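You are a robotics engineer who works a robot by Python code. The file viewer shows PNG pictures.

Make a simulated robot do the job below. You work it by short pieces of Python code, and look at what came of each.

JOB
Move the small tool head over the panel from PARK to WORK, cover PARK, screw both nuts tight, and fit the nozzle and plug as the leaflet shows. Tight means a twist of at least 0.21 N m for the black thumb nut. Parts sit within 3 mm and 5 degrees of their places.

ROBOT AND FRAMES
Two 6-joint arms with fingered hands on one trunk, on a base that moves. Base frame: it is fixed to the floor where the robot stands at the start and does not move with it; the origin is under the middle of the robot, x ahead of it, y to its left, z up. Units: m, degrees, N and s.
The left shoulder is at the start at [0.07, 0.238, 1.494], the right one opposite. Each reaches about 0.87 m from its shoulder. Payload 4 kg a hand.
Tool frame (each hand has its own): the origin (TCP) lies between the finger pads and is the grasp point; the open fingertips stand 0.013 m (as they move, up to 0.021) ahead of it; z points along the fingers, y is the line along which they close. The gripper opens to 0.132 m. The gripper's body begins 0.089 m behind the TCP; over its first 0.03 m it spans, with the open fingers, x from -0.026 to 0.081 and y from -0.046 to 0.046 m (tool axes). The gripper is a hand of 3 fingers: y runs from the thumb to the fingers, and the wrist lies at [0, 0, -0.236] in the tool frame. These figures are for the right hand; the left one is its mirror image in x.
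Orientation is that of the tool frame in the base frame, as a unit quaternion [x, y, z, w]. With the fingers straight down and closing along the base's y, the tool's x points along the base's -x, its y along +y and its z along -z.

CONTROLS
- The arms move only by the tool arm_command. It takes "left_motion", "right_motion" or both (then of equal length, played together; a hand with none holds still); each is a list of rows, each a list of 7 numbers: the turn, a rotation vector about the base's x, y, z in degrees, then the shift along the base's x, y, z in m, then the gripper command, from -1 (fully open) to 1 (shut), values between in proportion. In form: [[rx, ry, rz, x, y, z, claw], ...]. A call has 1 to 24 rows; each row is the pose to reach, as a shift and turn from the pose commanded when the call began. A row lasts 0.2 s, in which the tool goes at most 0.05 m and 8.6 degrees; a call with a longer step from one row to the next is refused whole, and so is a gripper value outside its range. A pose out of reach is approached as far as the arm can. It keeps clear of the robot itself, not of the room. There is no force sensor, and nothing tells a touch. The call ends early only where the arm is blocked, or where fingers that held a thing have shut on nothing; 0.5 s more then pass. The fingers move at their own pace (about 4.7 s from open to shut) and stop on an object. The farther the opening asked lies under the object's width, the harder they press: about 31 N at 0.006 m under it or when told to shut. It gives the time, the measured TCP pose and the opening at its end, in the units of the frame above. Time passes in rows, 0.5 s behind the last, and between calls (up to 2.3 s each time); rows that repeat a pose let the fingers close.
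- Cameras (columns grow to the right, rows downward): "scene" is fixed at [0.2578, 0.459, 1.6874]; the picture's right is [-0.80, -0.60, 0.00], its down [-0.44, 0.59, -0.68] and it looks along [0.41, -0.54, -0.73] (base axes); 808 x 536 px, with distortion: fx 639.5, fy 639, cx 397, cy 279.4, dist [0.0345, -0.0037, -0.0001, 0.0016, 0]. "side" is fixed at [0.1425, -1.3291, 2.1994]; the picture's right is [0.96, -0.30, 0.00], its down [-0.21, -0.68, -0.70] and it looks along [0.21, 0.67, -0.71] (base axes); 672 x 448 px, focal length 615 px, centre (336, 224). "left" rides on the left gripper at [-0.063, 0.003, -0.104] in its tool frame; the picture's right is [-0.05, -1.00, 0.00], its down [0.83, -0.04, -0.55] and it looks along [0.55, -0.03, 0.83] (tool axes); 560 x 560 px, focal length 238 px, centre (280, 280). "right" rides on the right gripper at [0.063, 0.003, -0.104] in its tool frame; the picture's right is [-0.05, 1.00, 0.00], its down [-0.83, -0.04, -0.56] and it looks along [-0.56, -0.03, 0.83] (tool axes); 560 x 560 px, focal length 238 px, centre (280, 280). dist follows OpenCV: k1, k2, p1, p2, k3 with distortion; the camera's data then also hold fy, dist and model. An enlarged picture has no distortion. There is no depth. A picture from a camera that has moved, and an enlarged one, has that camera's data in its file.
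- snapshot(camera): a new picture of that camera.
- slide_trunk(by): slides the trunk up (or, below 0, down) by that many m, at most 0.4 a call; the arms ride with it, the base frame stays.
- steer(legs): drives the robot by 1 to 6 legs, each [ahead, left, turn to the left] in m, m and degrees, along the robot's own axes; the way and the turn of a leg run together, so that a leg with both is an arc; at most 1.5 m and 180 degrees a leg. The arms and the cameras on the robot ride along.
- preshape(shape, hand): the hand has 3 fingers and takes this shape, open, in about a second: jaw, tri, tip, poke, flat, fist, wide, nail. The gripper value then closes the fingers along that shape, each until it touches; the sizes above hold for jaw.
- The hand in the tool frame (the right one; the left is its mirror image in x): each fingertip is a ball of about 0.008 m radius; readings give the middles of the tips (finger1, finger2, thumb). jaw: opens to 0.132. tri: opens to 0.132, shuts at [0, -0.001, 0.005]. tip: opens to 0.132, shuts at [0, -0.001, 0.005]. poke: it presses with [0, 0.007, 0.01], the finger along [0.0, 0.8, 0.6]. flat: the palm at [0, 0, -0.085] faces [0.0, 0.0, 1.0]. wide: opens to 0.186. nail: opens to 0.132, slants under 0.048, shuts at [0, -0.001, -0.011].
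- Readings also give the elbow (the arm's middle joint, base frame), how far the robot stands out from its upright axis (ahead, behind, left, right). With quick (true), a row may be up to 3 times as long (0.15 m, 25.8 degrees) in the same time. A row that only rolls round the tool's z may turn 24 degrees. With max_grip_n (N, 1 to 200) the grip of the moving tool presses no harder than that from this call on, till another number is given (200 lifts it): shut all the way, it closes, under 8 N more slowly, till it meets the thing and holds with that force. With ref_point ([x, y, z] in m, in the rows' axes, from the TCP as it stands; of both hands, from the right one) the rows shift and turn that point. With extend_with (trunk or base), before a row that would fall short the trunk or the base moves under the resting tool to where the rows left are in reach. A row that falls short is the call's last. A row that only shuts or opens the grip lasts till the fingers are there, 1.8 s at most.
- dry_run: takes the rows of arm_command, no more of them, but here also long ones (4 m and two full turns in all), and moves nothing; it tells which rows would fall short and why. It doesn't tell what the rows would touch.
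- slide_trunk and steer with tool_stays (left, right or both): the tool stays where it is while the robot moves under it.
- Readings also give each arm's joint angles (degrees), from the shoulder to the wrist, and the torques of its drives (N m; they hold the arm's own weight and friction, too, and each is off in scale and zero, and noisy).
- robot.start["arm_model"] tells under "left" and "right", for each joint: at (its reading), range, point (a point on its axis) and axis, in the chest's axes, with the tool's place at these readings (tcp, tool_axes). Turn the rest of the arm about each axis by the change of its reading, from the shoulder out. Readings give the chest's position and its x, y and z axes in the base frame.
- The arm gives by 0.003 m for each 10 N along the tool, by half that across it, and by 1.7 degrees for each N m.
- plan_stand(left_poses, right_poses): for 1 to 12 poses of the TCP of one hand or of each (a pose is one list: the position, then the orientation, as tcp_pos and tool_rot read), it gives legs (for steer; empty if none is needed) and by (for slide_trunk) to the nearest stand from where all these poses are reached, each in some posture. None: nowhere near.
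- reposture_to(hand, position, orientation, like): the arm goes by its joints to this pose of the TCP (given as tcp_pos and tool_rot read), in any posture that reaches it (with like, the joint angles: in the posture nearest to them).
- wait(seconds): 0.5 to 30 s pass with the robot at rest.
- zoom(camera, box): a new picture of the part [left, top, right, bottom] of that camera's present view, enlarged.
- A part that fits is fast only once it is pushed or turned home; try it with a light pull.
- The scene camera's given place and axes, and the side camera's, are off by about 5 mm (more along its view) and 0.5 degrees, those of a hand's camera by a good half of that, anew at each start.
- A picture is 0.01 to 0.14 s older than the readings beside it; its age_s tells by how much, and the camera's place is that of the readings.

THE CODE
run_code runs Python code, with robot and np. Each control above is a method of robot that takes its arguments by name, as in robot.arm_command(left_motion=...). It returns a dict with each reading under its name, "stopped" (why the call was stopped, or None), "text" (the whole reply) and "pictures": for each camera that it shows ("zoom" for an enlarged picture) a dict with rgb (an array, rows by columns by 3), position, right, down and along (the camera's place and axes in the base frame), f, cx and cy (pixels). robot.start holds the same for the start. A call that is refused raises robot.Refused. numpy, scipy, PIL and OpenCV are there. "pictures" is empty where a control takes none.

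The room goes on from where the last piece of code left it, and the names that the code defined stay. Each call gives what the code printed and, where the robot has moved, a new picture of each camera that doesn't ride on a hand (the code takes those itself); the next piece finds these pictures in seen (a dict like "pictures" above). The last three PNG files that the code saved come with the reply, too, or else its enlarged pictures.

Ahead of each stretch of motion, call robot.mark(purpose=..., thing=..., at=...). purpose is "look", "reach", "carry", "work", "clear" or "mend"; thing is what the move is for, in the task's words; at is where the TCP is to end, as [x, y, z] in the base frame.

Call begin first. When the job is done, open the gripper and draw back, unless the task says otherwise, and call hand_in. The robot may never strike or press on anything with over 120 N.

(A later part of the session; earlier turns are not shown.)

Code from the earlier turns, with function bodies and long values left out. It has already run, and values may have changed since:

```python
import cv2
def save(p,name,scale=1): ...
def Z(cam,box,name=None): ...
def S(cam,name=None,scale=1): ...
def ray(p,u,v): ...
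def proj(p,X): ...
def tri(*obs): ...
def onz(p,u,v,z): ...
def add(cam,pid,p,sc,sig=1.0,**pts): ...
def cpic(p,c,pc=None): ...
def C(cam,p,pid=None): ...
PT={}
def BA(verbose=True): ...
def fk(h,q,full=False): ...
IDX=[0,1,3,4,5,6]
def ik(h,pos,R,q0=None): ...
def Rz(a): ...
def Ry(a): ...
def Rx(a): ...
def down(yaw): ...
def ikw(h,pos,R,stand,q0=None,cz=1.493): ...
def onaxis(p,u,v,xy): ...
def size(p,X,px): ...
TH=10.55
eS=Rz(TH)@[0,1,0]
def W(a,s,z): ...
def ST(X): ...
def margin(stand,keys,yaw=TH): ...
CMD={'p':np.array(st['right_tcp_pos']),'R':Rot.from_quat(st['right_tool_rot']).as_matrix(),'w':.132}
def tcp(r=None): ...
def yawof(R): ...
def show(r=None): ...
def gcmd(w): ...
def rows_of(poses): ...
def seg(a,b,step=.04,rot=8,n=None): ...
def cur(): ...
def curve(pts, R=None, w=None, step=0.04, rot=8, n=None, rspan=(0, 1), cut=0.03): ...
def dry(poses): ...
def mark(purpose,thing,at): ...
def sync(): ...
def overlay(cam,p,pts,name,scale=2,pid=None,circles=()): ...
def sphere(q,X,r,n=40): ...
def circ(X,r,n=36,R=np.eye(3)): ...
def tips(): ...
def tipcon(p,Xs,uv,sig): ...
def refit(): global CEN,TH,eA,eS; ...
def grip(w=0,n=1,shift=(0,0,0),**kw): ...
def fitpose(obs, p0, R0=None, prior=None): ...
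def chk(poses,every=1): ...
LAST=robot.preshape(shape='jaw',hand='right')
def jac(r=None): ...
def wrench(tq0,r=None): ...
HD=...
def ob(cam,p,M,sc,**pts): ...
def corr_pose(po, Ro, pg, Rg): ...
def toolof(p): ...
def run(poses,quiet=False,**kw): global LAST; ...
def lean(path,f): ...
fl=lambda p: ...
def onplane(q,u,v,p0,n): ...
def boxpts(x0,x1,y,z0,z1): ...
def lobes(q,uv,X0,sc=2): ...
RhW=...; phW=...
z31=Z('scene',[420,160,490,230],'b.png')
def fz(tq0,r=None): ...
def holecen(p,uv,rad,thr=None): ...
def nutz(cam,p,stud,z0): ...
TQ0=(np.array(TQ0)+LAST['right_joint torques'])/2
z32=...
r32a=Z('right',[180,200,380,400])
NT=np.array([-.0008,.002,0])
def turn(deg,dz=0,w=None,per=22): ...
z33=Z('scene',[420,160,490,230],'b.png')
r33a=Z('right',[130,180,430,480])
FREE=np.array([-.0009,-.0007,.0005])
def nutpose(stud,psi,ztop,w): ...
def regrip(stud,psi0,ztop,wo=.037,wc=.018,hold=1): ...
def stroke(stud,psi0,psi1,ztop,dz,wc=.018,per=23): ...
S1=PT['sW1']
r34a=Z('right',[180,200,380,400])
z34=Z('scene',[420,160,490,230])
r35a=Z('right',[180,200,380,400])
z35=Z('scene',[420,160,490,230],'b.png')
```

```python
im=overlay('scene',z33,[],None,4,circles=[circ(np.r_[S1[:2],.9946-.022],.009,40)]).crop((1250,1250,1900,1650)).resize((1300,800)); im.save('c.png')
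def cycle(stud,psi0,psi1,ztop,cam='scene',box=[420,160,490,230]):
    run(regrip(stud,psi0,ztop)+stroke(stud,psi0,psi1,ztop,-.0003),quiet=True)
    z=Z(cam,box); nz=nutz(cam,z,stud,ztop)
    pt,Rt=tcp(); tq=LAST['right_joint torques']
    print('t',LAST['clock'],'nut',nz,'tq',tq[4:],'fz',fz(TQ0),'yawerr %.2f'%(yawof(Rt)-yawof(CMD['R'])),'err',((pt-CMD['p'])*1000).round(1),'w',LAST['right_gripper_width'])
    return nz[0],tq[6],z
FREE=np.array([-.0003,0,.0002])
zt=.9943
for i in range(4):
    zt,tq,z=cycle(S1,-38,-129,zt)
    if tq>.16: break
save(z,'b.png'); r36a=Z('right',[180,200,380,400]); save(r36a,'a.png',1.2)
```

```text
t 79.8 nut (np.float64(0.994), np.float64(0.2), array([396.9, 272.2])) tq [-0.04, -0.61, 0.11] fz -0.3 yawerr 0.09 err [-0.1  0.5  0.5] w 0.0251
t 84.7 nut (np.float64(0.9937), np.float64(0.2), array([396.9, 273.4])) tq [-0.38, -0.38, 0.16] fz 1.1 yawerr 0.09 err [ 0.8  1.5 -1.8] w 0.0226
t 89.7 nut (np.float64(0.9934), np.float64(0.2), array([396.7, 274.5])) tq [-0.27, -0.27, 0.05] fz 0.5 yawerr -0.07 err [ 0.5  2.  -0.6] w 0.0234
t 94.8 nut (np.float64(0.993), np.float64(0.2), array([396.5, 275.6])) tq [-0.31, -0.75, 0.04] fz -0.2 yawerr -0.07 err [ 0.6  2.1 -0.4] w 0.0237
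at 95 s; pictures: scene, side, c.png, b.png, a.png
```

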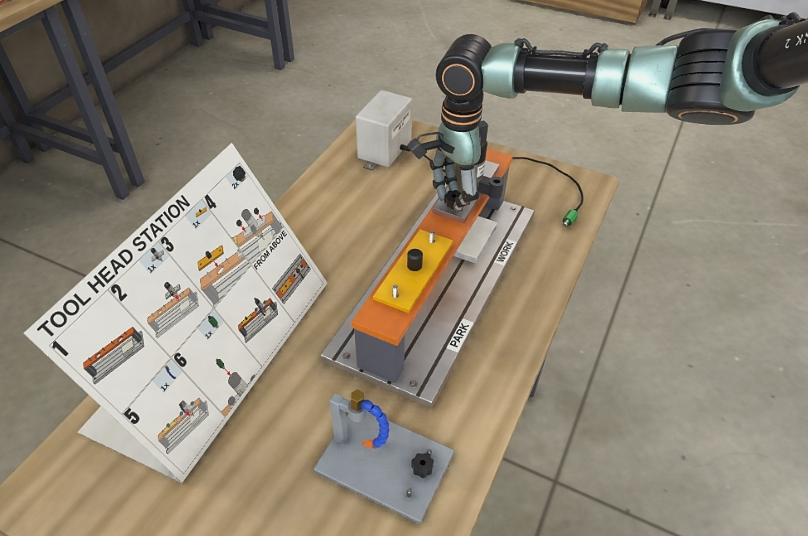

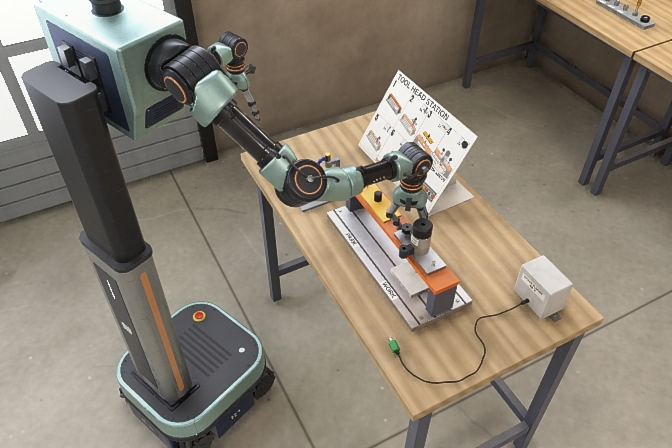

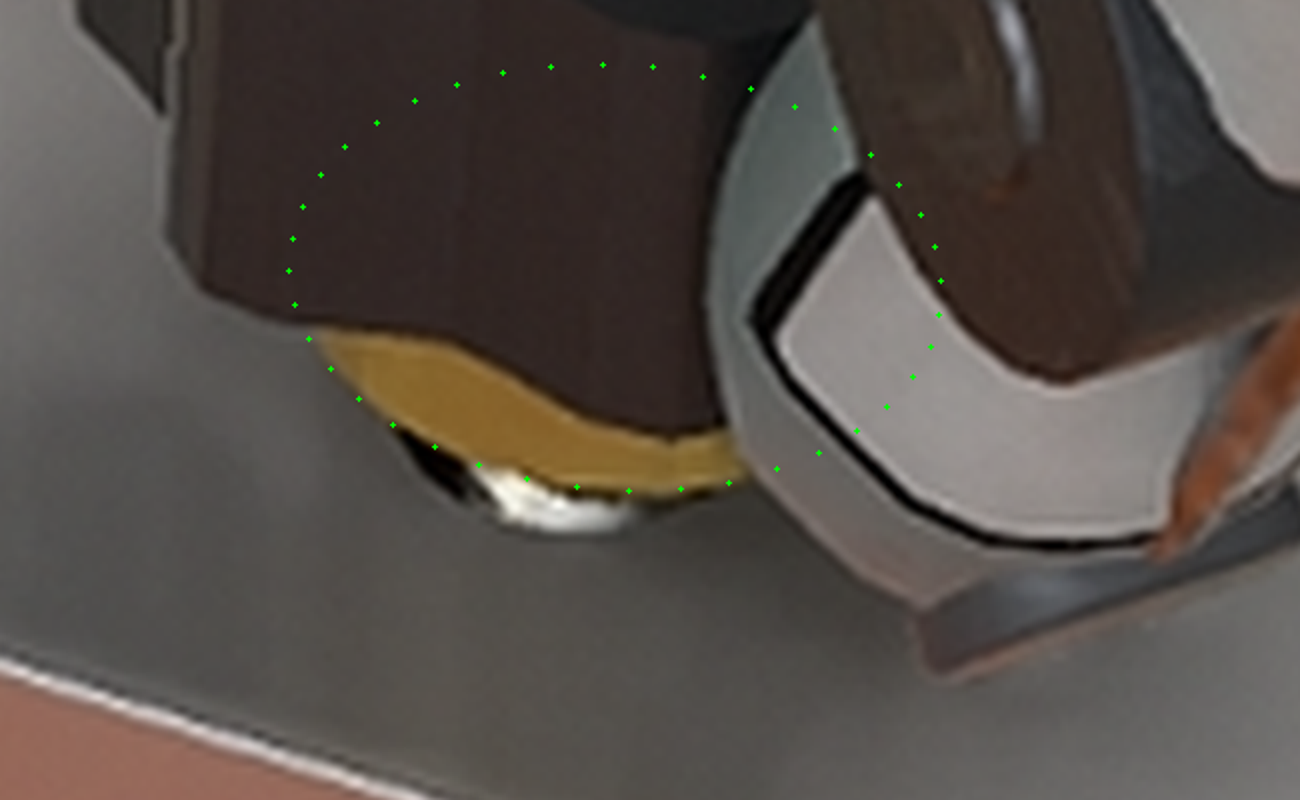

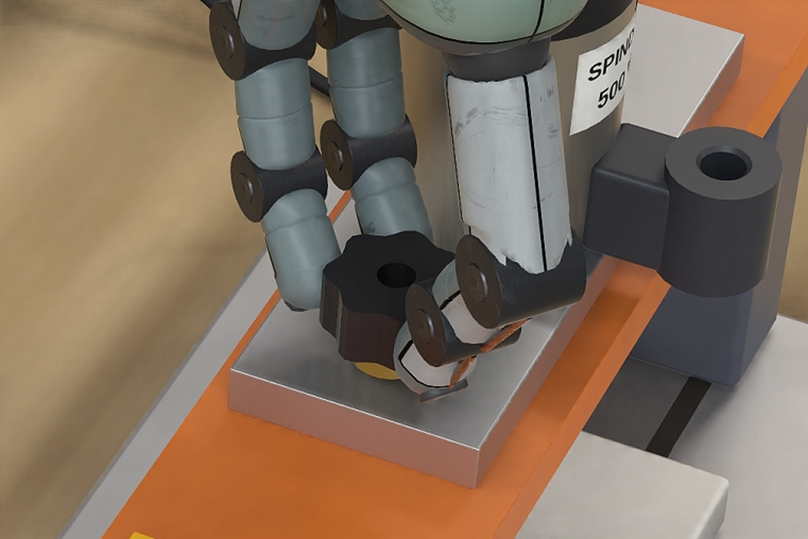

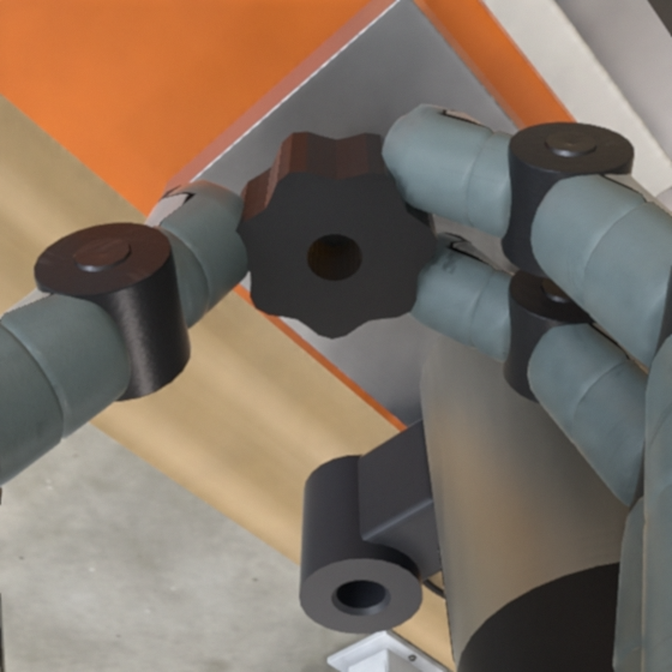

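```python
def regrip(stud,psi0,ztop,wo=.037,wc=.018,hold=0):
    psi=(yawof(CMD['R'])-TH); n=int(np.ceil(abs(psi0-psi)/23)); p,R,_=cur()
    return [(p,R,wo)]+[nutpose(stud,psi+(psi0-psi)*i/n,ztop,wo) for i in range(1,n+1)]+[nutpose(stud,psi0,ztop,wc)]*(1+hold)
FREE=np.array([0,.0005,0])
for i in range(9):
    z0=zt; zt,tq,z=cycle(S1,-38,-128,zt)
    if tq>.2 or zt<=.9905 or z0-zt<.00015: break
save(z,'b.png'); r36a=Z('right',[180,200,380,400]); save(r36a,'a.png',1.2)
```

```text
t 99.1 nut (np.float64(0.9927), np.float64(0.2), array([396.4, 276.8])) tq [-0.25, -0.53, 0.13] fz -0.1 yawerr 0.17 err [0.2 1.6 0.7] w 0.0234
t 103.4 nut (np.float64(0.9924), np.float64(0.1), array([396.2, 277.9])) tq [-0.3, -0.32, 0.03] fz 1.1 yawerr 0.27 err [0.5 1.2 0.6] w 0.024
t 107.6 nut (np.float64(0.9921), np.float64(0.2), array([396.2, 278.9])) tq [-0.48, -0.47, 0.11] fz 3.1 yawerr -0.34 err [ 0.6  0.4 -0.7] w 0.0235
t 112.0 nut (np.float64(0.9918), np.float64(0.2), array([396.1, 280.1])) tq [-0.77, 0.1, 0.07] fz 2.4 yawerr -0.40 err [-0.1  1.8 -0.5] w 0.0218
t 116.3 nut (np.float64(0.9914), np.float64(0.2), array([396.1, 281.3])) tq [-0.49, -0.45, 0.15] fz 1.2 yawerr 0.01 err [ 0.2  1.7 -0.6] w 0.0233
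t 120.8 nut (np.float64(0.9911), np.float64(0.2), array([396. , 282.4])) tq [-0.4, -0.53, 0.08] fz 0.3 yawerr 0.01 err [-0.8 -0.2 -0.9] w 0.0249
t 125.1 nut (np.float64(0.9908), np.float64(0.2), array([395.9, 283.5])) tq [-0.51, -0.57, 0.11] fz 0.9 yawerr 0.01 err [-0.8 -0.4 -0.7] w 0.0233
t 129.4 nut (np.float64(0.9905), np.float64(0.1), array([395.6, 284.6])) tq [-0.66, -0.27, 0.05] fz 1.9 yawerr -0.24 err [-1.3  0.3 -0.1] w 0.024
at 129 s; pictures: scene, side, b.png, a.png
```

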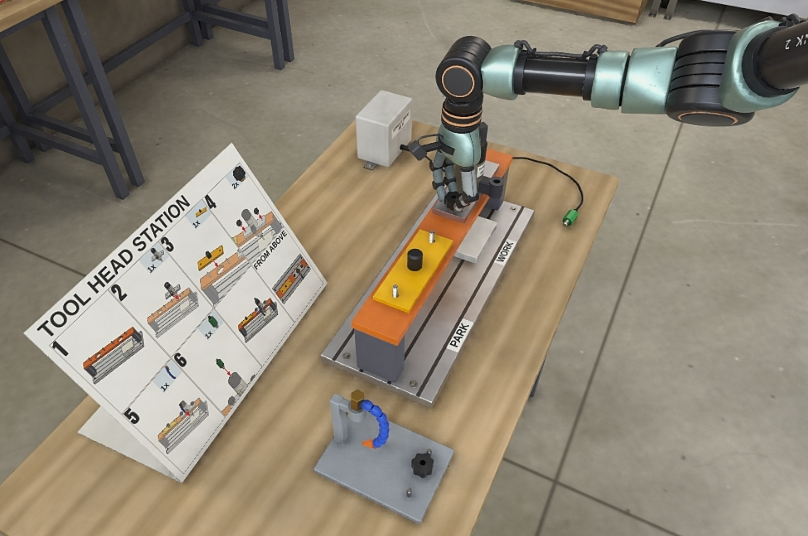

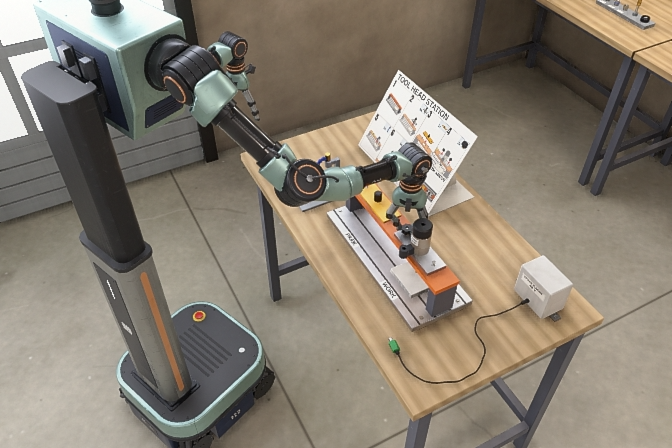

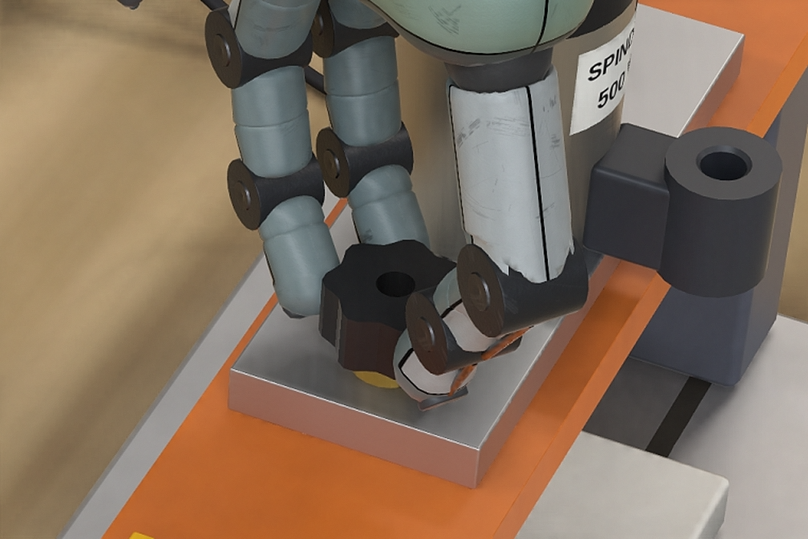

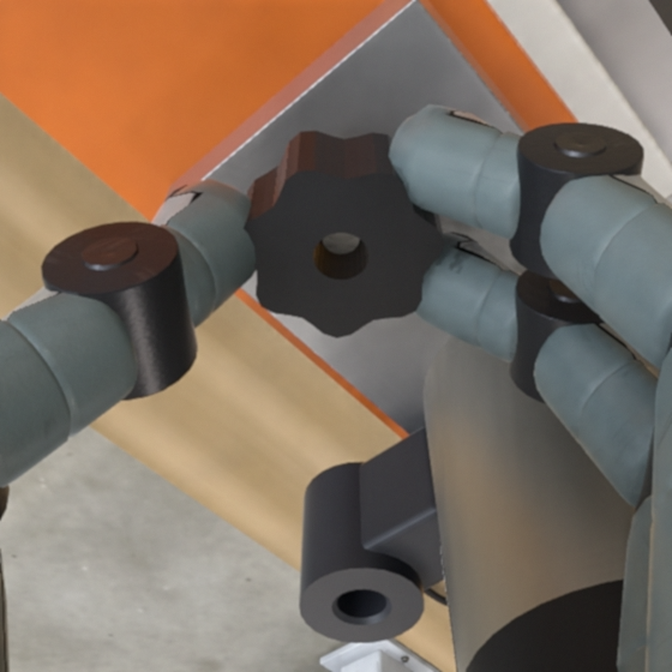

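```python
def status(stud,ztop,cam='scene',box=[420,160,490,230]):
    z=Z(cam,box); nz=nutz(cam,z,stud,ztop); pt,Rt=tcp(); tq=LAST['right_joint torques']
    print('t',LAST['clock'],'psi %.0f'%(yawof(CMD['R'])-TH),'nut',nz,'tq',tq[4:],'fz',fz(TQ0),'yawerr %.2f'%(yawof(Rt)-yawof(CMD['R'])),'err',((pt-CMD['p'])*1000).round(1),'w',LAST['right_gripper_width'])
    return nz[0],tq[6],z
NT=np.array([-.0003,.0015,0]); FREE=np.array([-.0002,.0008,0])
done=False
for i in range(4):
    for k,(a,b) in enumerate(((-38,-68),(-68,-98),(-98,-128))):
        run((regrip(S1,a,zt) if k==0 else [])+stroke(S1,a,b,zt,-.0001),quiet=True)
        zt,tq,z=status(S1,zt)
        if tq>.2: done=True; break
    if done: break
save(z,'b.png'); r37a=Z('right',[180,200,380,400]); save(r37a,'a.png',1.2)
```

```text
t 133.3 psi -68 nut (np.float64(0.9904), np.float64(0.2), array([395.8, 284.9])) tq [-0.29, -0.28, 0.02] fz 0.6 yawerr 0.01 err [-0.8  1.5  0.3] w 0.0245
t 134.1 psi -98 nut (np.float64(0.9904), np.float64(0.2), array([395.8, 285.1])) tq [-0.57, -0.14, 0.13] fz 1.7 yawerr 0.09 err [-0.5  0.9  0.5] w 0.0245
t 135.0 psi -128 nut (np.float64(0.9902), np.float64(0.2), array([395.6, 285.7])) tq [-0.84, -0.34, 0.09] fz 2.1 yawerr -0.15 err [-0.5  1.9  0.4] w 0.0245
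t 138.9 psi -68 nut (np.float64(0.9901), np.float64(0.2), array([395.7, 285.9])) tq [-0.04, 0.12, 0.1] fz 1.8 yawerr 0.11 err [ 0.7 -0.4  0.1] w 0.0243
t 139.7 psi -98 nut (np.float64(0.99), np.float64(0.2), array([395.6, 286.4])) tq [-0.29, 0.17, 0.12] fz 2.3 yawerr -0.24 err [-1.8  1.6 -0.5] w 0.0243
t 140.4 psi -128 nut (np.float64(0.9898), np.float64(0.2), array([395.6, 287. ])) tq [-0.74, 0.19, 0.16] fz 3.5 yawerr 0.17 err [-0.4  1.2  0. ] w 0.0243
t 144.5 psi -68 nut (np.float64(0.9898), np.float64(0.2), array([395.6, 287. ])) tq [-0.11, 0.11, 0.06] fz 1.8 yawerr -0.15 err [-0.9  0.9 -0.7] w 0.0252
t 145.4 psi -98 nut (np.float64(0.9897), np.float64(0.2), array([395.6, 287.3])) tq [-0.46, -0.26, 0.31] fz 1.0 yawerr 0.09 err [-1.2  0.9 -0.1] w 0.0253
at 145 s; pictures: scene, side, b.png, a.png
```

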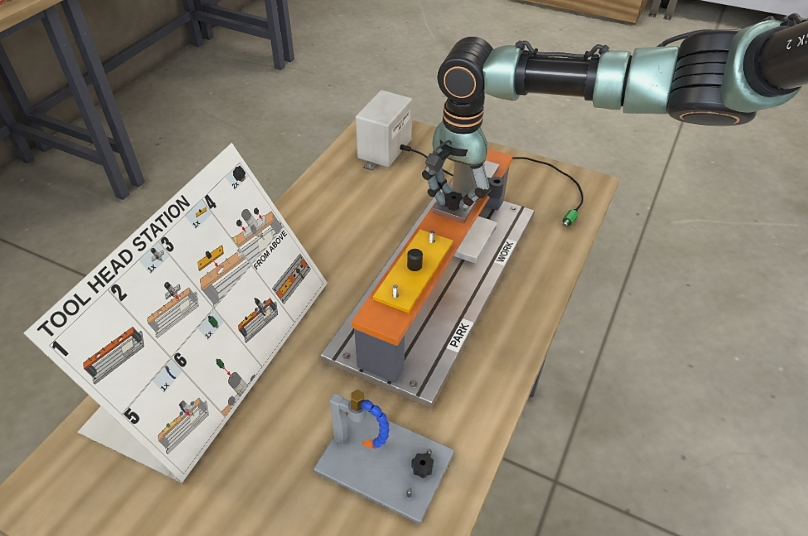

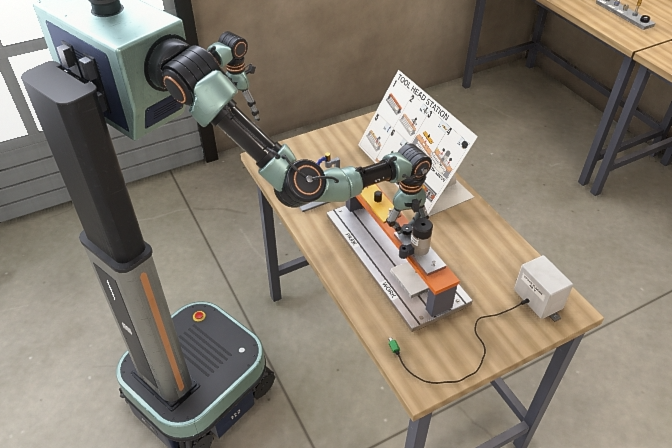

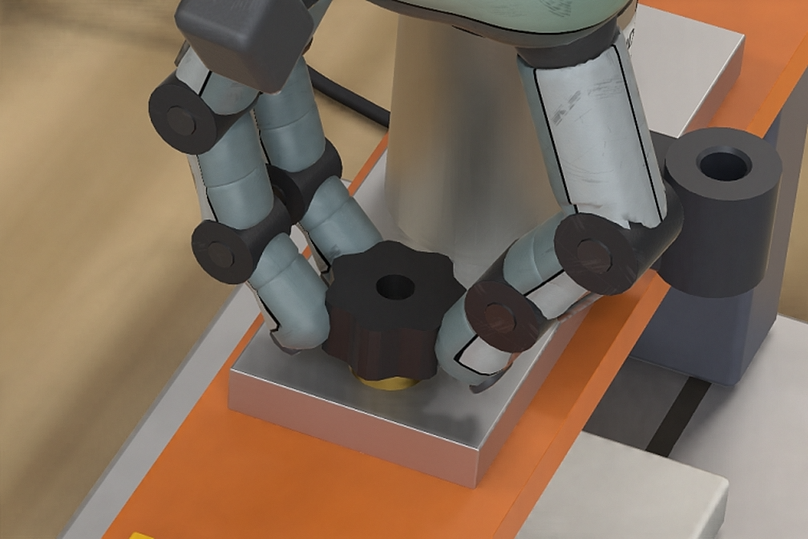

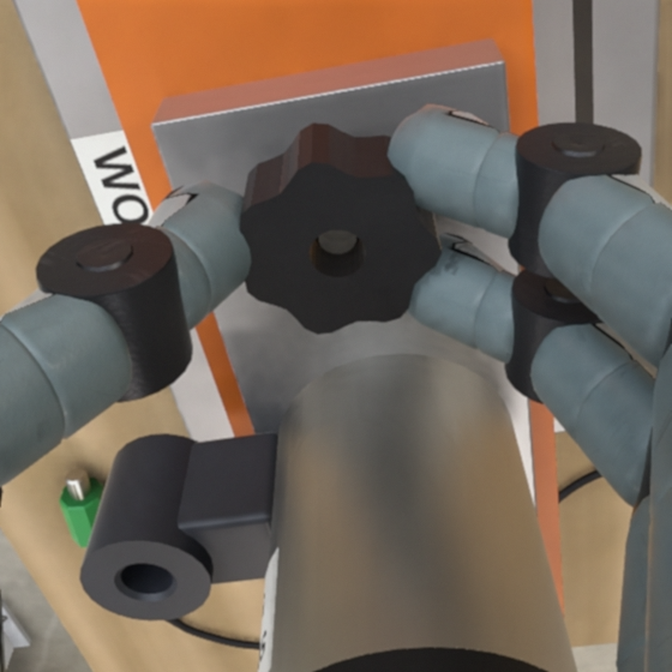

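```python
run(stroke(S1,-98,-108,zt,0,per=5),quiet=True); zt,tq,z=status(S1,zt)
save(z,'b.png'); r38a=Z('right',[180,200,380,400]); save(r38a,'a.png',1.2)
print(robot.snapshot(camera='right').keys())
```

```text
t 146.1 psi -108 nut (np.float64(0.9897), np.float64(0.2), array([395.4, 287.5])) tq [-0.76, 0.17, 0.45] fz 3.1 yawerr 0.69 err [-1.   1.1 -0.1] w 0.0253
dict_keys(['stopped', 'text', 'taken', 'pictures'])
at 146 s; pictures: scene, side, b.png, a.png
```

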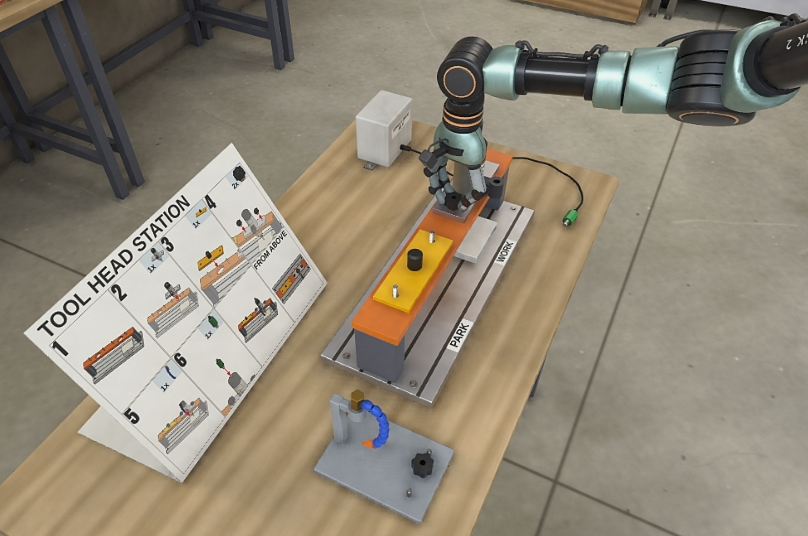

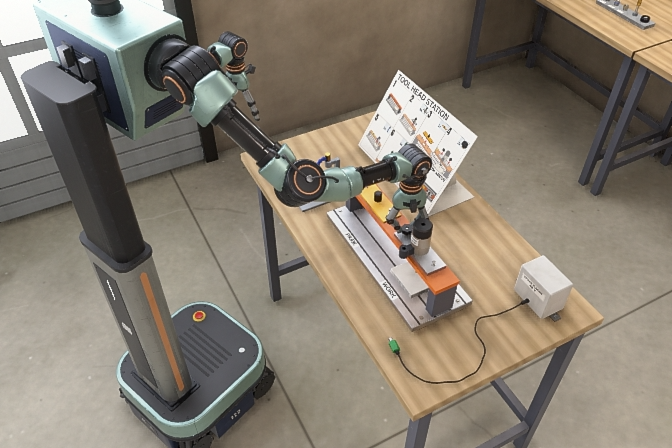

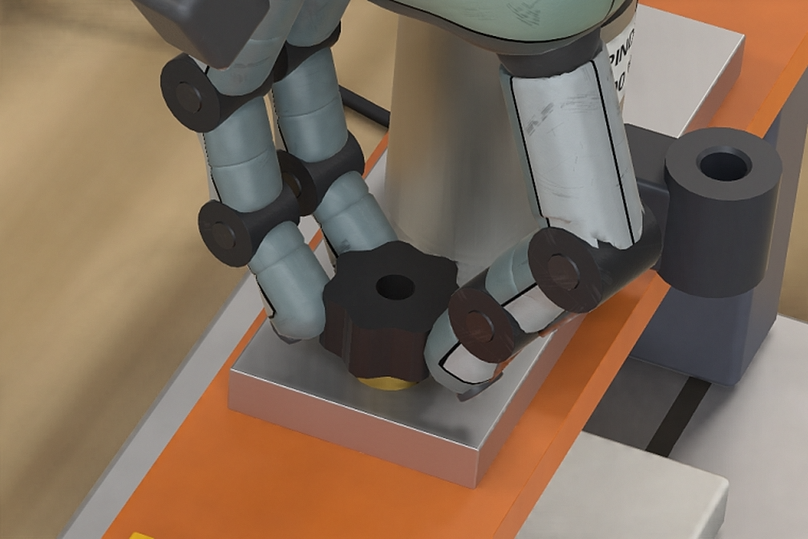

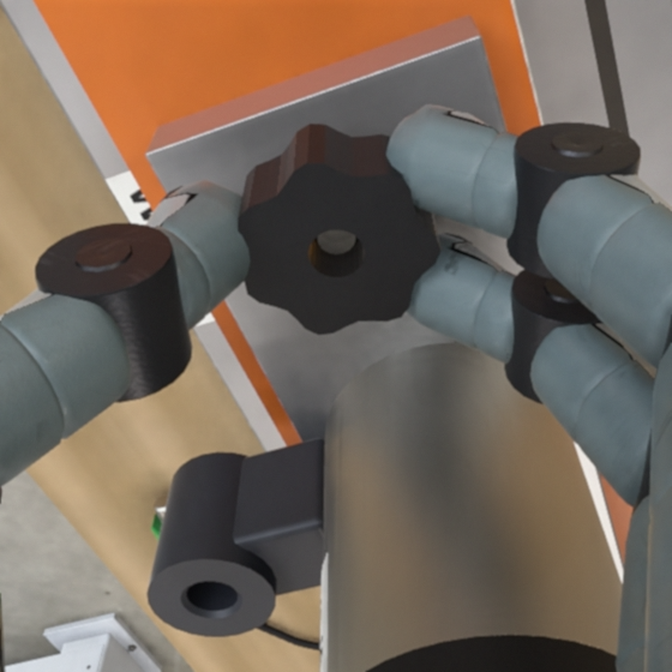

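```python
def handpts(w):
    t=max(w,.018)/2+.008; out=[]
    for x,sg,r,pip,dip in ((.012,1,.0105,.0427,.0145),(-.012,1,.0105,.0427,.0145),(0,-1,.012,.0475,.0135)):
        ch=np.array([[x,sg*t,.005],[x,sg*(t+dip-.15*(t-.015)),-.011],[x,sg*(pip+.55*(t-.015)),-.042],[x,sg*.033,-.088]])
        rs=[.0085,r-.001,r,r]
        for k in range(3):
            for f in np.linspace(0,1,5): out.append(np.r_[ch[k]*(1-f)+ch[k+1]*f,rs[k]*(1-f)+rs[k+1]*f])
    for y in(-.021,0,.021):
        for z in(-.11,-.13): out.append([0,y,z,.027])
    out+=[[-.037,0,-.116,.011],[-.037,0,-.132,.011],[.068,.003,-.11,.02],[0,0,-.17,.035],[0,0,-.236,.05]]
    return np.array(out)
HOSE=[(-.051,.9592),(-.0639,.9541),(-.0722,.9418),(-.0752,.9265),(-.0756,.9108),(-.0739,.8957),(-.0701,.8812),(-.0635,.8678),(-.055,.857),(-.043,.849)]
def cyl(c,r,z0,z1): return lambda P: np.hypot(np.maximum(np.linalg.norm(P[:,:2]-c[:2],axis=1)-r,0),np.maximum(np.maximum(z0-P[:,2],P[:,2]-z1),0))
def boxd(lo,hi): return lambda P: np.linalg.norm(np.maximum(np.maximum(np.array(lo)-np.array([ST(p) for p in P]),np.array([ST(p) for p in P])-np.array(hi)),0),axis=1)
OBST=dict(head=cyl(W(.0008,-.1094,0),.0257,.9,1.062),brk=cyl(W(-.0512,-.1094,0),.013,.97,.996),knob=cyl(W(0,.11,0),.012,.9,.995),beam=boxd((-.038,-.244,.8),(.038,.244,.9675)),
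  sP1=cyl(PT['sP1'],.004,.9,.985),sP2=cyl(PT['sP2'],.004,.9,.985),nut1=cyl(S1,.0163,.9,.99),
  holder=cyl(PT['hex0'],.013,.925,.947),hexb=cyl(PT['hex0'],.009,.94,.973),post=boxd((-.025,.352,.82),(.008,.368,.948)),pegA=cyl(PT['pegA'],.0038,.8,.847),pegB=cyl(PT['pegB'],.0038,.8,.847),
  hose=lambda P: np.min([np.linalg.norm(P-W(a,.3601,z),axis=1)-.008 for a,z in HOSE],axis=0),bed=boxd((-.1,-.25,.8),(.1,.25,.841)))
def clearance(poses,skip=()):
    best={}; prev=cur()
    for i,ps in enumerate(poses):
        for p,R,w in seg(prev,ps,n=4):
            H=handpts(max(w,prev[2])); P=p+H[:,:3]@R.T
            for k,f in OBST.items():
                if k in skip: continue
                d=(f(P)-H[:,3]).min()
                if k not in best or d<best[k][0]: best[k]=(d,i)
        prev=ps
    print({k:(round(float(d)*1000,1),i) for k,(d,i) in best.items() if d<.02})
p,R,_=cur()
RB=down(TH-37); NB=PT['nutB']-RB[:,1]*.0012; NB[2]=.8512
path=[(p,R,.038)]+curve([p+[0,0,.03]+.008*eS,W(-.10,.08,1.02),W(-.165,.26,.95),W(-.152,.345,.90),NB+[0,0,.025]],RB,.036,cut=.03,rspan=(.1,.6),step=.045)
clearance(path); dry(path)
clearance(path+[(NB,RB,.036)])
```

```text
{'head': (15.7, 0), 'beam': (5.9, 0), 'nut1': (2.3, 1), 'pegA': (18.6, 23), 'pegB': (19.1, 23), 'hose': (8.4, 23)}
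every row is in reach
right fingertips at the last pose, as now bent (base frame): [[0.475, 0.12, 0.872], [0.497, 0.111, 0.873], [0.469, 0.081, 0.873]]
{'head': (15.7, 0), 'beam': (5.9, 0), 'nut1': (2.3, 1), 'pegA': (2.2, 24), 'pegB': (4.7, 24), 'hose': (7.9, 24)}
at 146 s; pictures: scene, side
```

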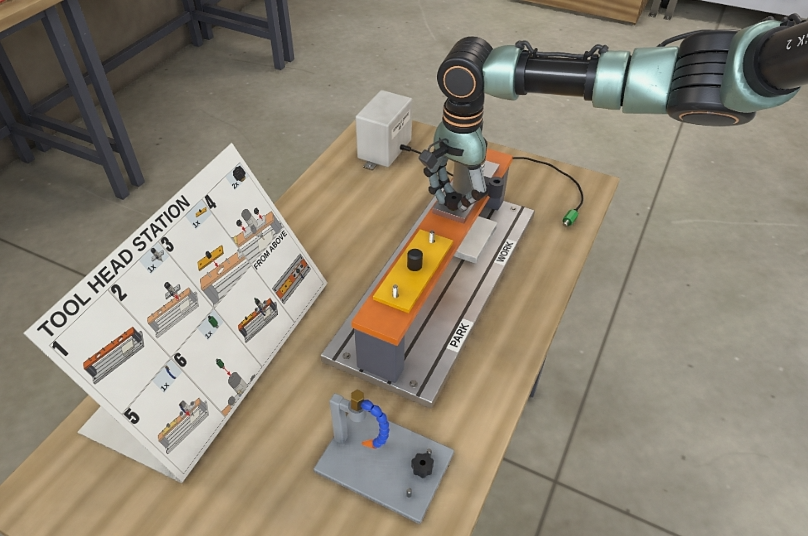

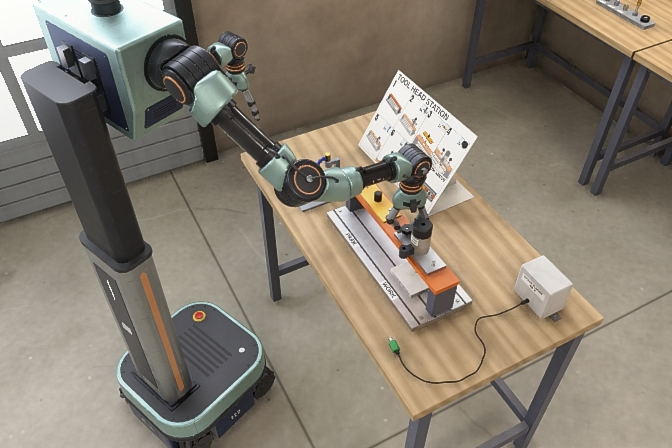

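```python
mark('clear','nut',p+[0,0,.03]); run([(p,R,.037)],quiet=True)
mark('reach','second nut',NB)
path=curve([p+[0,0,.034]+.003*eS,W(-.10,.08,1.02),W(-.165,.26,.95),W(-.152,.345,.90),NB+[0,0,.025]],RB,.037,cut=.03,rspan=(.1,.72),step=.045)
clearance(path); run(path)
r39a=Z('right',[130,110,430,410]); overlay('right',r39a,PT.values(),'a.png',2)
z39=Z('scene',[420,160,490,230],'b.png'); print(nutz('scene',z39,S1,zt))
```

```text
{'head': (16.0, 0), 'beam': (10.0, 0), 'nut1': (2.9, 0), 'pegA': (18.4, 17), 'pegB': (19.2, 17), 'hose': (8.4, 17)}
t 151.5 stop None tcp [0.4766 0.0989 0.8779] ST [-0.1328  0.3501  0.8779] yaw -26.35 err mm [-1.4  0.3  1.7] deg [-0.09  0.14  0.15] w 0.037
  q [8.1, -8.5, 0.0, 74.4, -8.5, -82.6, -28.6] tq [8.15, -2.74, 0.09, 5.53, 0.12, 0.03, 0.0] tips [[0.0116, 0.0253, 0.005], [-0.0116, 0.0267, 0.0048], [0.0003, -0.0282, 0.0043]]
(np.float64(0.9898), np.float64(0.2), array([395.5, 286.9]))
at 151 s; pictures: scene, side, a.png, b.png
```

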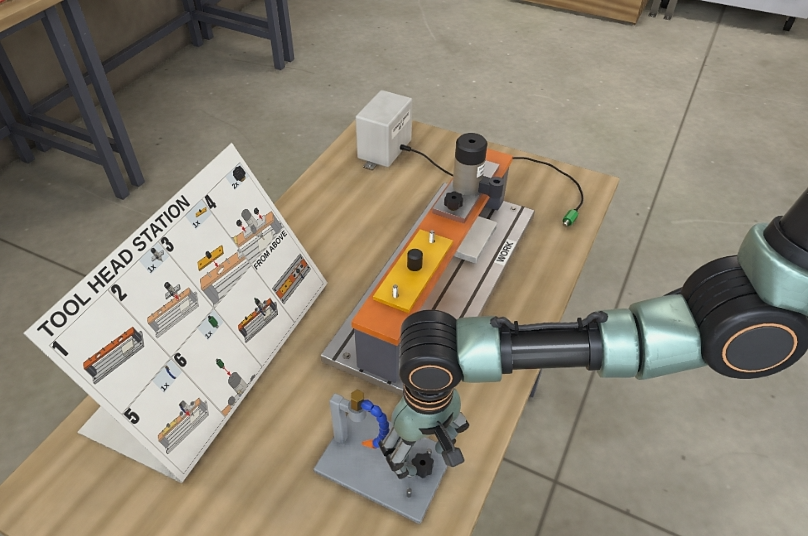

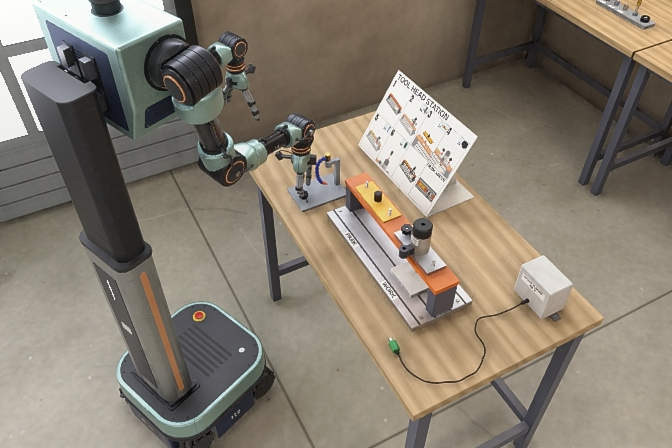

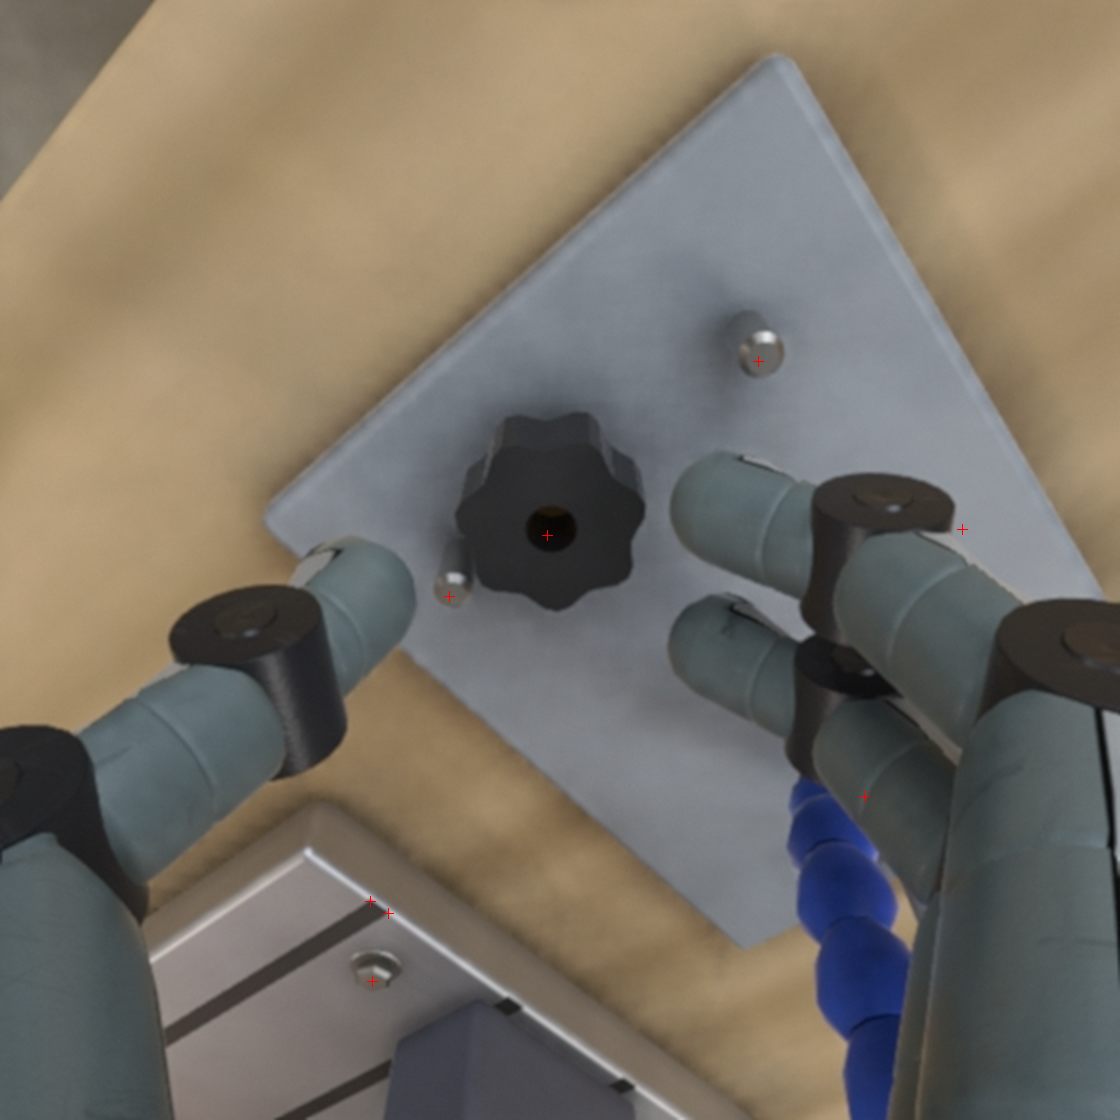

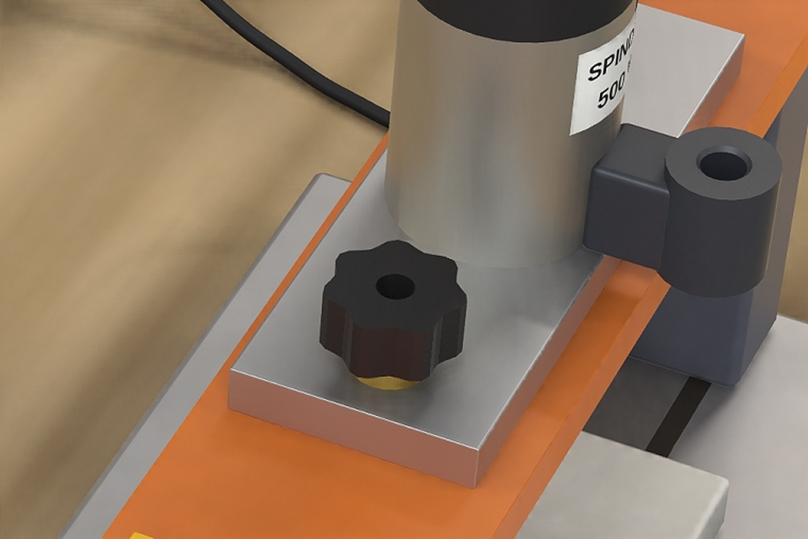

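```python
pt,Rt=tcp(); X=onz(C('right',r39a),551/2,529/2,PT['nutB'][2]-.0005); X=(X+PT['nutB'])/2
tg=X-Rt@np.array([-.0006,.0016,0]); tg[2]=.8508
d=tg-pt; print(d)
p,R,w=cur(); d[2]+=.0008
run(seg(cur(),(p+d,R,w),n=4),quiet=False)
r40a=Z('right',[180,200,380,400]); save(r40a,'a.png',1.2)
X=onz(C('right',r40a),*holecen(r40a,(278,210),32),PT['nutB'][2]); pt,Rt=tcp(); nt=Rt.T@(X-pt); print(nt)
if np.linalg.norm(nt-[-.0006,.0016,-.0027])<.0025:
    grip(.018,3)
    r41a=Z('right',[180,200,380,400]); save(r41a,'b.png',2)
```

```text
[ 0.0004  0.0001 -0.0271]
t 153.4 stop None tcp [0.478  0.0987 0.8511] ST [-0.1315  0.3497  0.8511] yaw -26.35 err mm [-0.4  0.1  1.2] deg [-0.11  0.03  0.15] w 0.037
  q [9.5, -7.6, 0.0, 67.6, -7.7, -77.2, -28.0] tq [8.77, -2.19, 0.04, 5.48, 0.16, -0.11, 0.0] tips [[0.0116, 0.0253, 0.005], [-0.0116, 0.0267, 0.0048], [0.0003, -0.0282, 0.0043]]
[-0.0005  0.0011 -0.0024]
t 155.3 stop None tcp [0.478  0.0988 0.8511] ST [-0.1315  0.3498  0.8511] yaw -26.35 err mm [-0.4  0.2  1.2] deg [-0.11  0.03  0.15] w 0.024
  q [9.5, -7.7, 0.0, 67.6, -7.7, -77.2, -28.0] tq [8.83, -2.41, 0.18, 5.49, 0.07, -0.08, 0.04] tips [[0.0113, 0.0198, 0.0051], [-0.0125, 0.02, 0.005], [-0.0007, -0.0176, 0.0025]]
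at 155 s; pictures: scene, side, a.png, b.png
```

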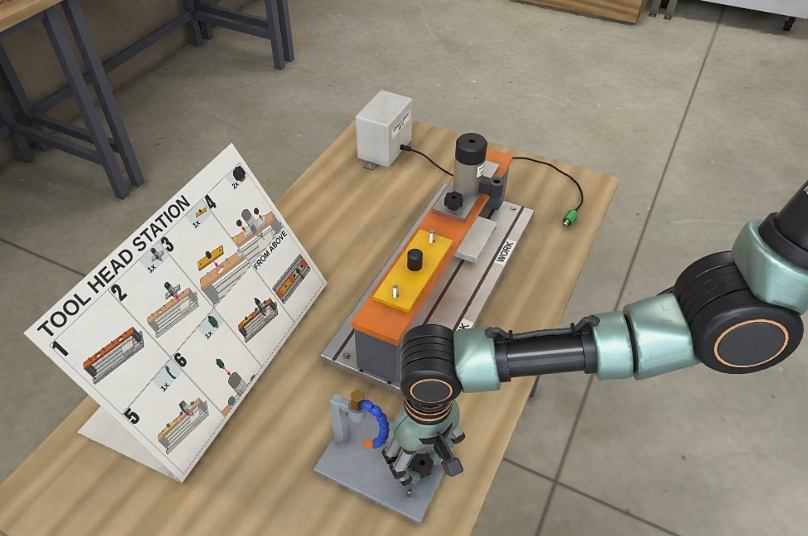

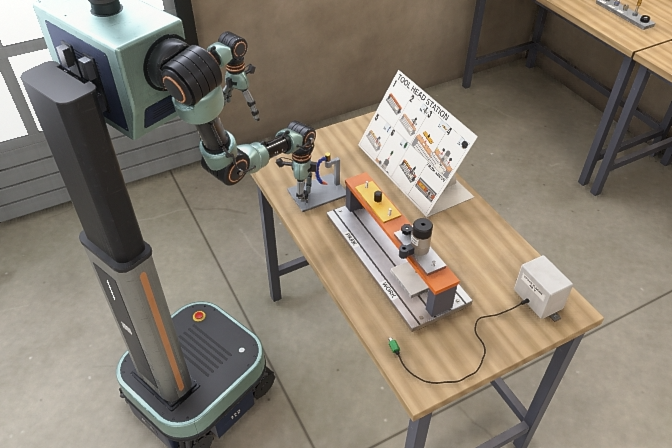

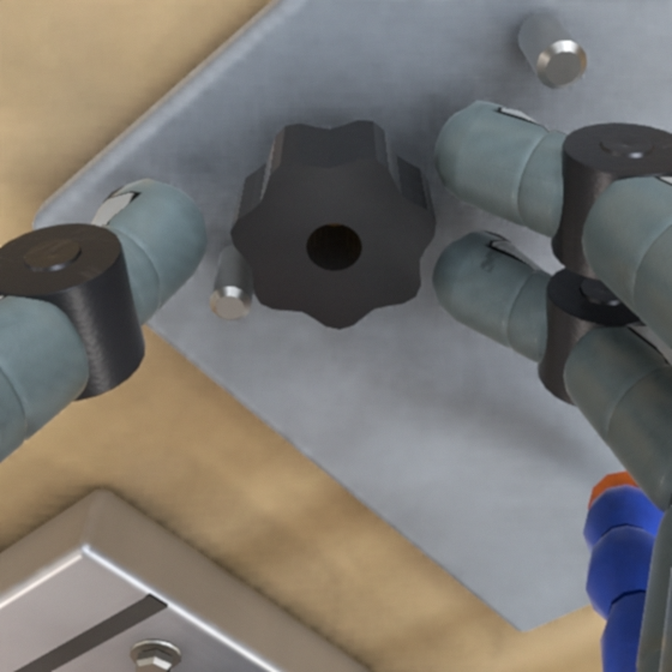

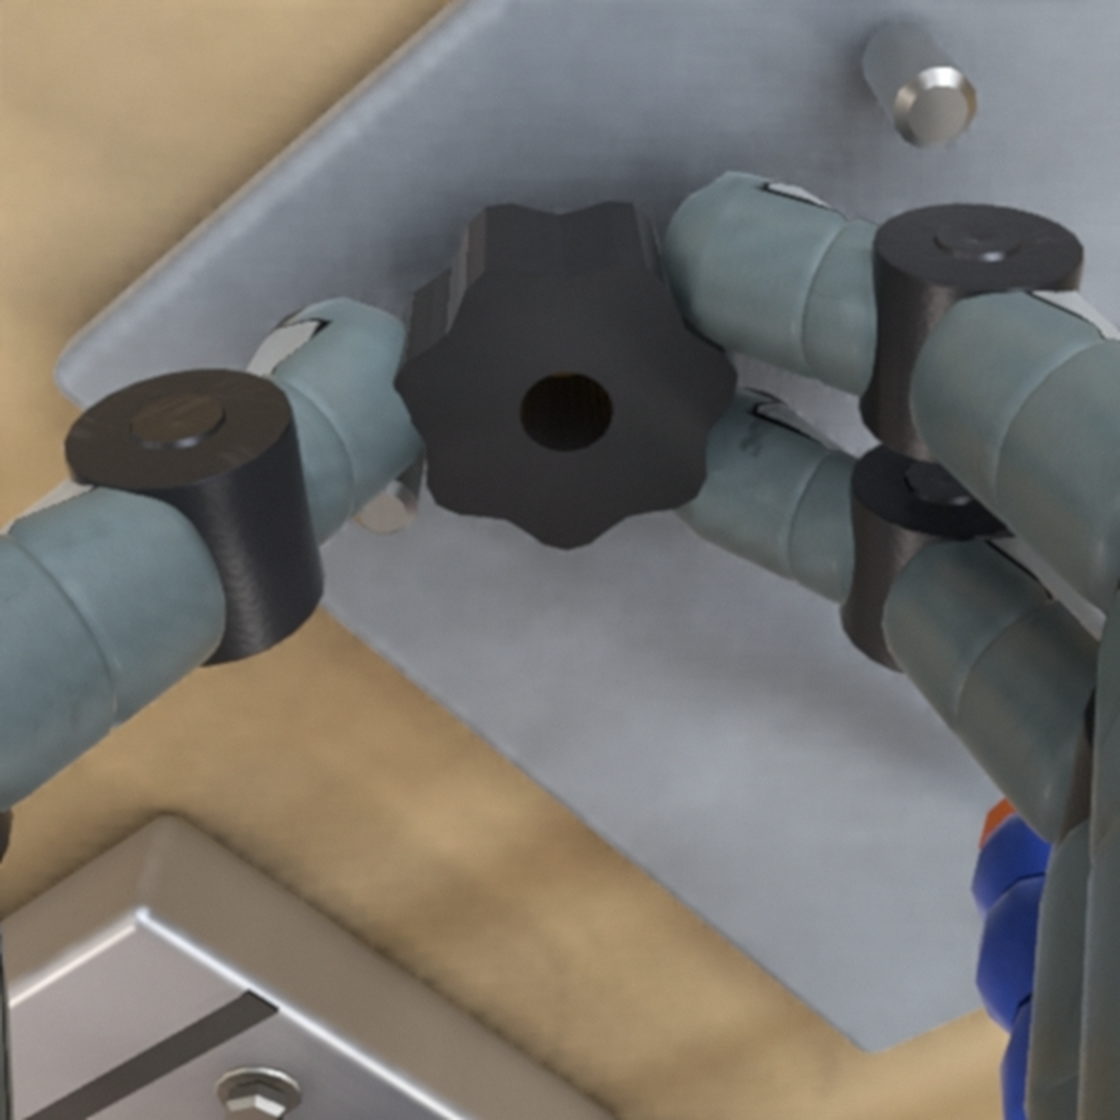

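```python
S2=PT['sW2']; p,R,w=cur()
RW=down(TH-52); G=S2-RW@np.array([-.0005,.0025,0]); G[2]=1.012
pre=[(p+[0,0,.004],R,w)]
CMD['p']=p+[0,0,.004]
path=curve([p+[0,0,.04],W(-.16,.28,.94),W(-.09,.10,1.04),W(0,-.06,1.105),W(.003,-.19,1.105),W(0,-.185,1.03),G],RW,step=.045,cut=.03,rspan=(.25,.7))
CMD['p']=p
path=pre+path; print(len(path))
clearance(path); chk(path,3); dry(path)
```

```text
22
{'head': (3.0, 21), 'pegA': (6.0, 0), 'pegB': (2.1, 0), 'hose': (6.7, 2)}
0 [-0.1311  0.3495  0.8539] [ 10.  -8.   0.  67.  -8. -78. -28.] 0.0
3 [-0.1441  0.3183  0.9124] [  3.  -6.   0.  87.  -6. -90. -31.] 0.0
6 [-0.1411  0.2314  0.967 ] [  -2.    9.    0.  103.    9. -100.  -29.] 0.0
9 [-0.1006  0.1272  1.0249] [  -3.   36.    0.  105.   36. -100.  -17.] 0.0
12 [-0.0439  0.0181  1.0733] [ -1.  58.   0.  94.  58. -91. -16.] 0.0
15 [ 0.0008 -0.0925  1.105 ] [  6.  65.   0.  73.  64. -89. -31.] 0.0
18 [ 0.0021 -0.1877  1.084 ] [ 14.  63.   0.  51.  60. -85. -50.] 0.0
21 [-0.0023 -0.1769  1.012 ] [ 18.  55.   0.  41.  53. -78. -55.] 0.0
every row is in reach
right fingertips at the last pose, as now bent (base frame): [[0.705, -0.373, 1.007], [0.723, -0.389, 1.007], [0.688, -0.409, 1.009]]
at 155 s; pictures: scene, side
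```

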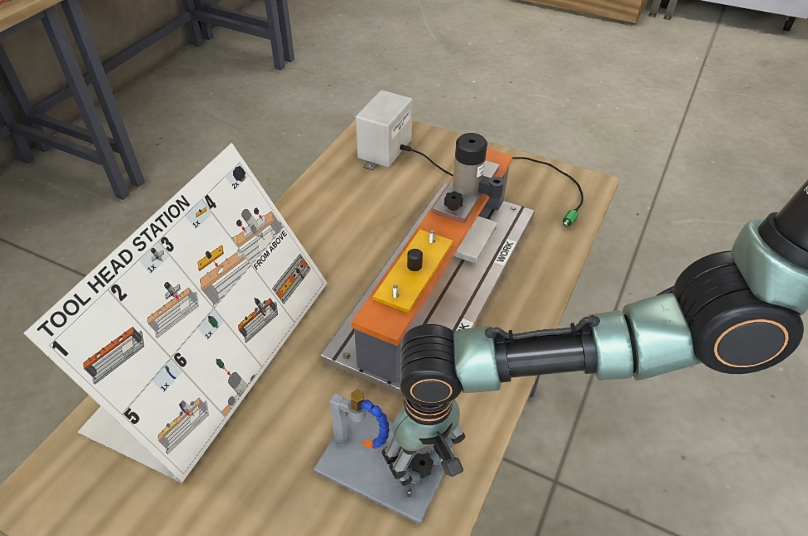

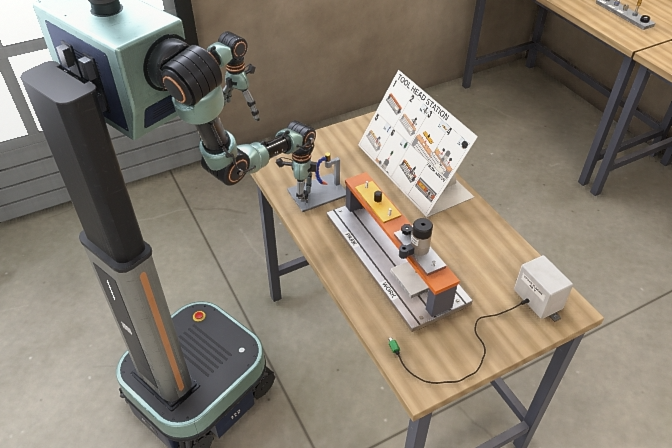

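```python
RW=down(TH-54); G=S2-RW@np.array([-.0005,.0025,0]); G[2]=1.012
CMD['p']=p+[0,0,.004]
path=curve([p+[0,0,.04],W(-.16,.28,.94),W(-.09,.10,1.04),W(0,-.06,1.105),W(.003,-.19,1.105),W(0,-.185,1.04),G+[0,0,.008]],RW,step=.044,cut=.03,rspan=(.25,.7))
CMD['p']=p
path=pre+path+[(G,RW,w)]
mark('carry','second nut',G); run(path)
r42a=Z('right',[100,100,460,460]); overlay('right',r42a,[S2,phW+RhW@HD['top'],phW+RhW@HD['hold'],PT['beamFR'],PT['beamBR'],phW+RhW@HD['FR']],'a.png',2)
z42=Z('scene',[445,110,525,190],'b.png'); y42=Z('side',[405,230,465,285],'c.png')
```

```text
t 161.1 stop None tcp [ 0.7004 -0.3962  1.012 ] ST [-0.003  -0.1775  1.012 ] yaw -43.54 err mm [-0.5 -0.8  0. ] deg [ 0.21 -0.08 -0.04] w 0.0238
  q [14.6, 56.5, 0.0, 44.8, 55.7, -78.1, -51.0] tq [6.75, 14.7, -0.07, 3.16, 0.16, 0.03, 0.1] tips [[0.0113, 0.0198, 0.0051], [-0.0117, 0.0192, 0.0043], [-0.0007, -0.0176, 0.0025]]
at 161 s; pictures: scene, side, a.png, b.png, c.png
```

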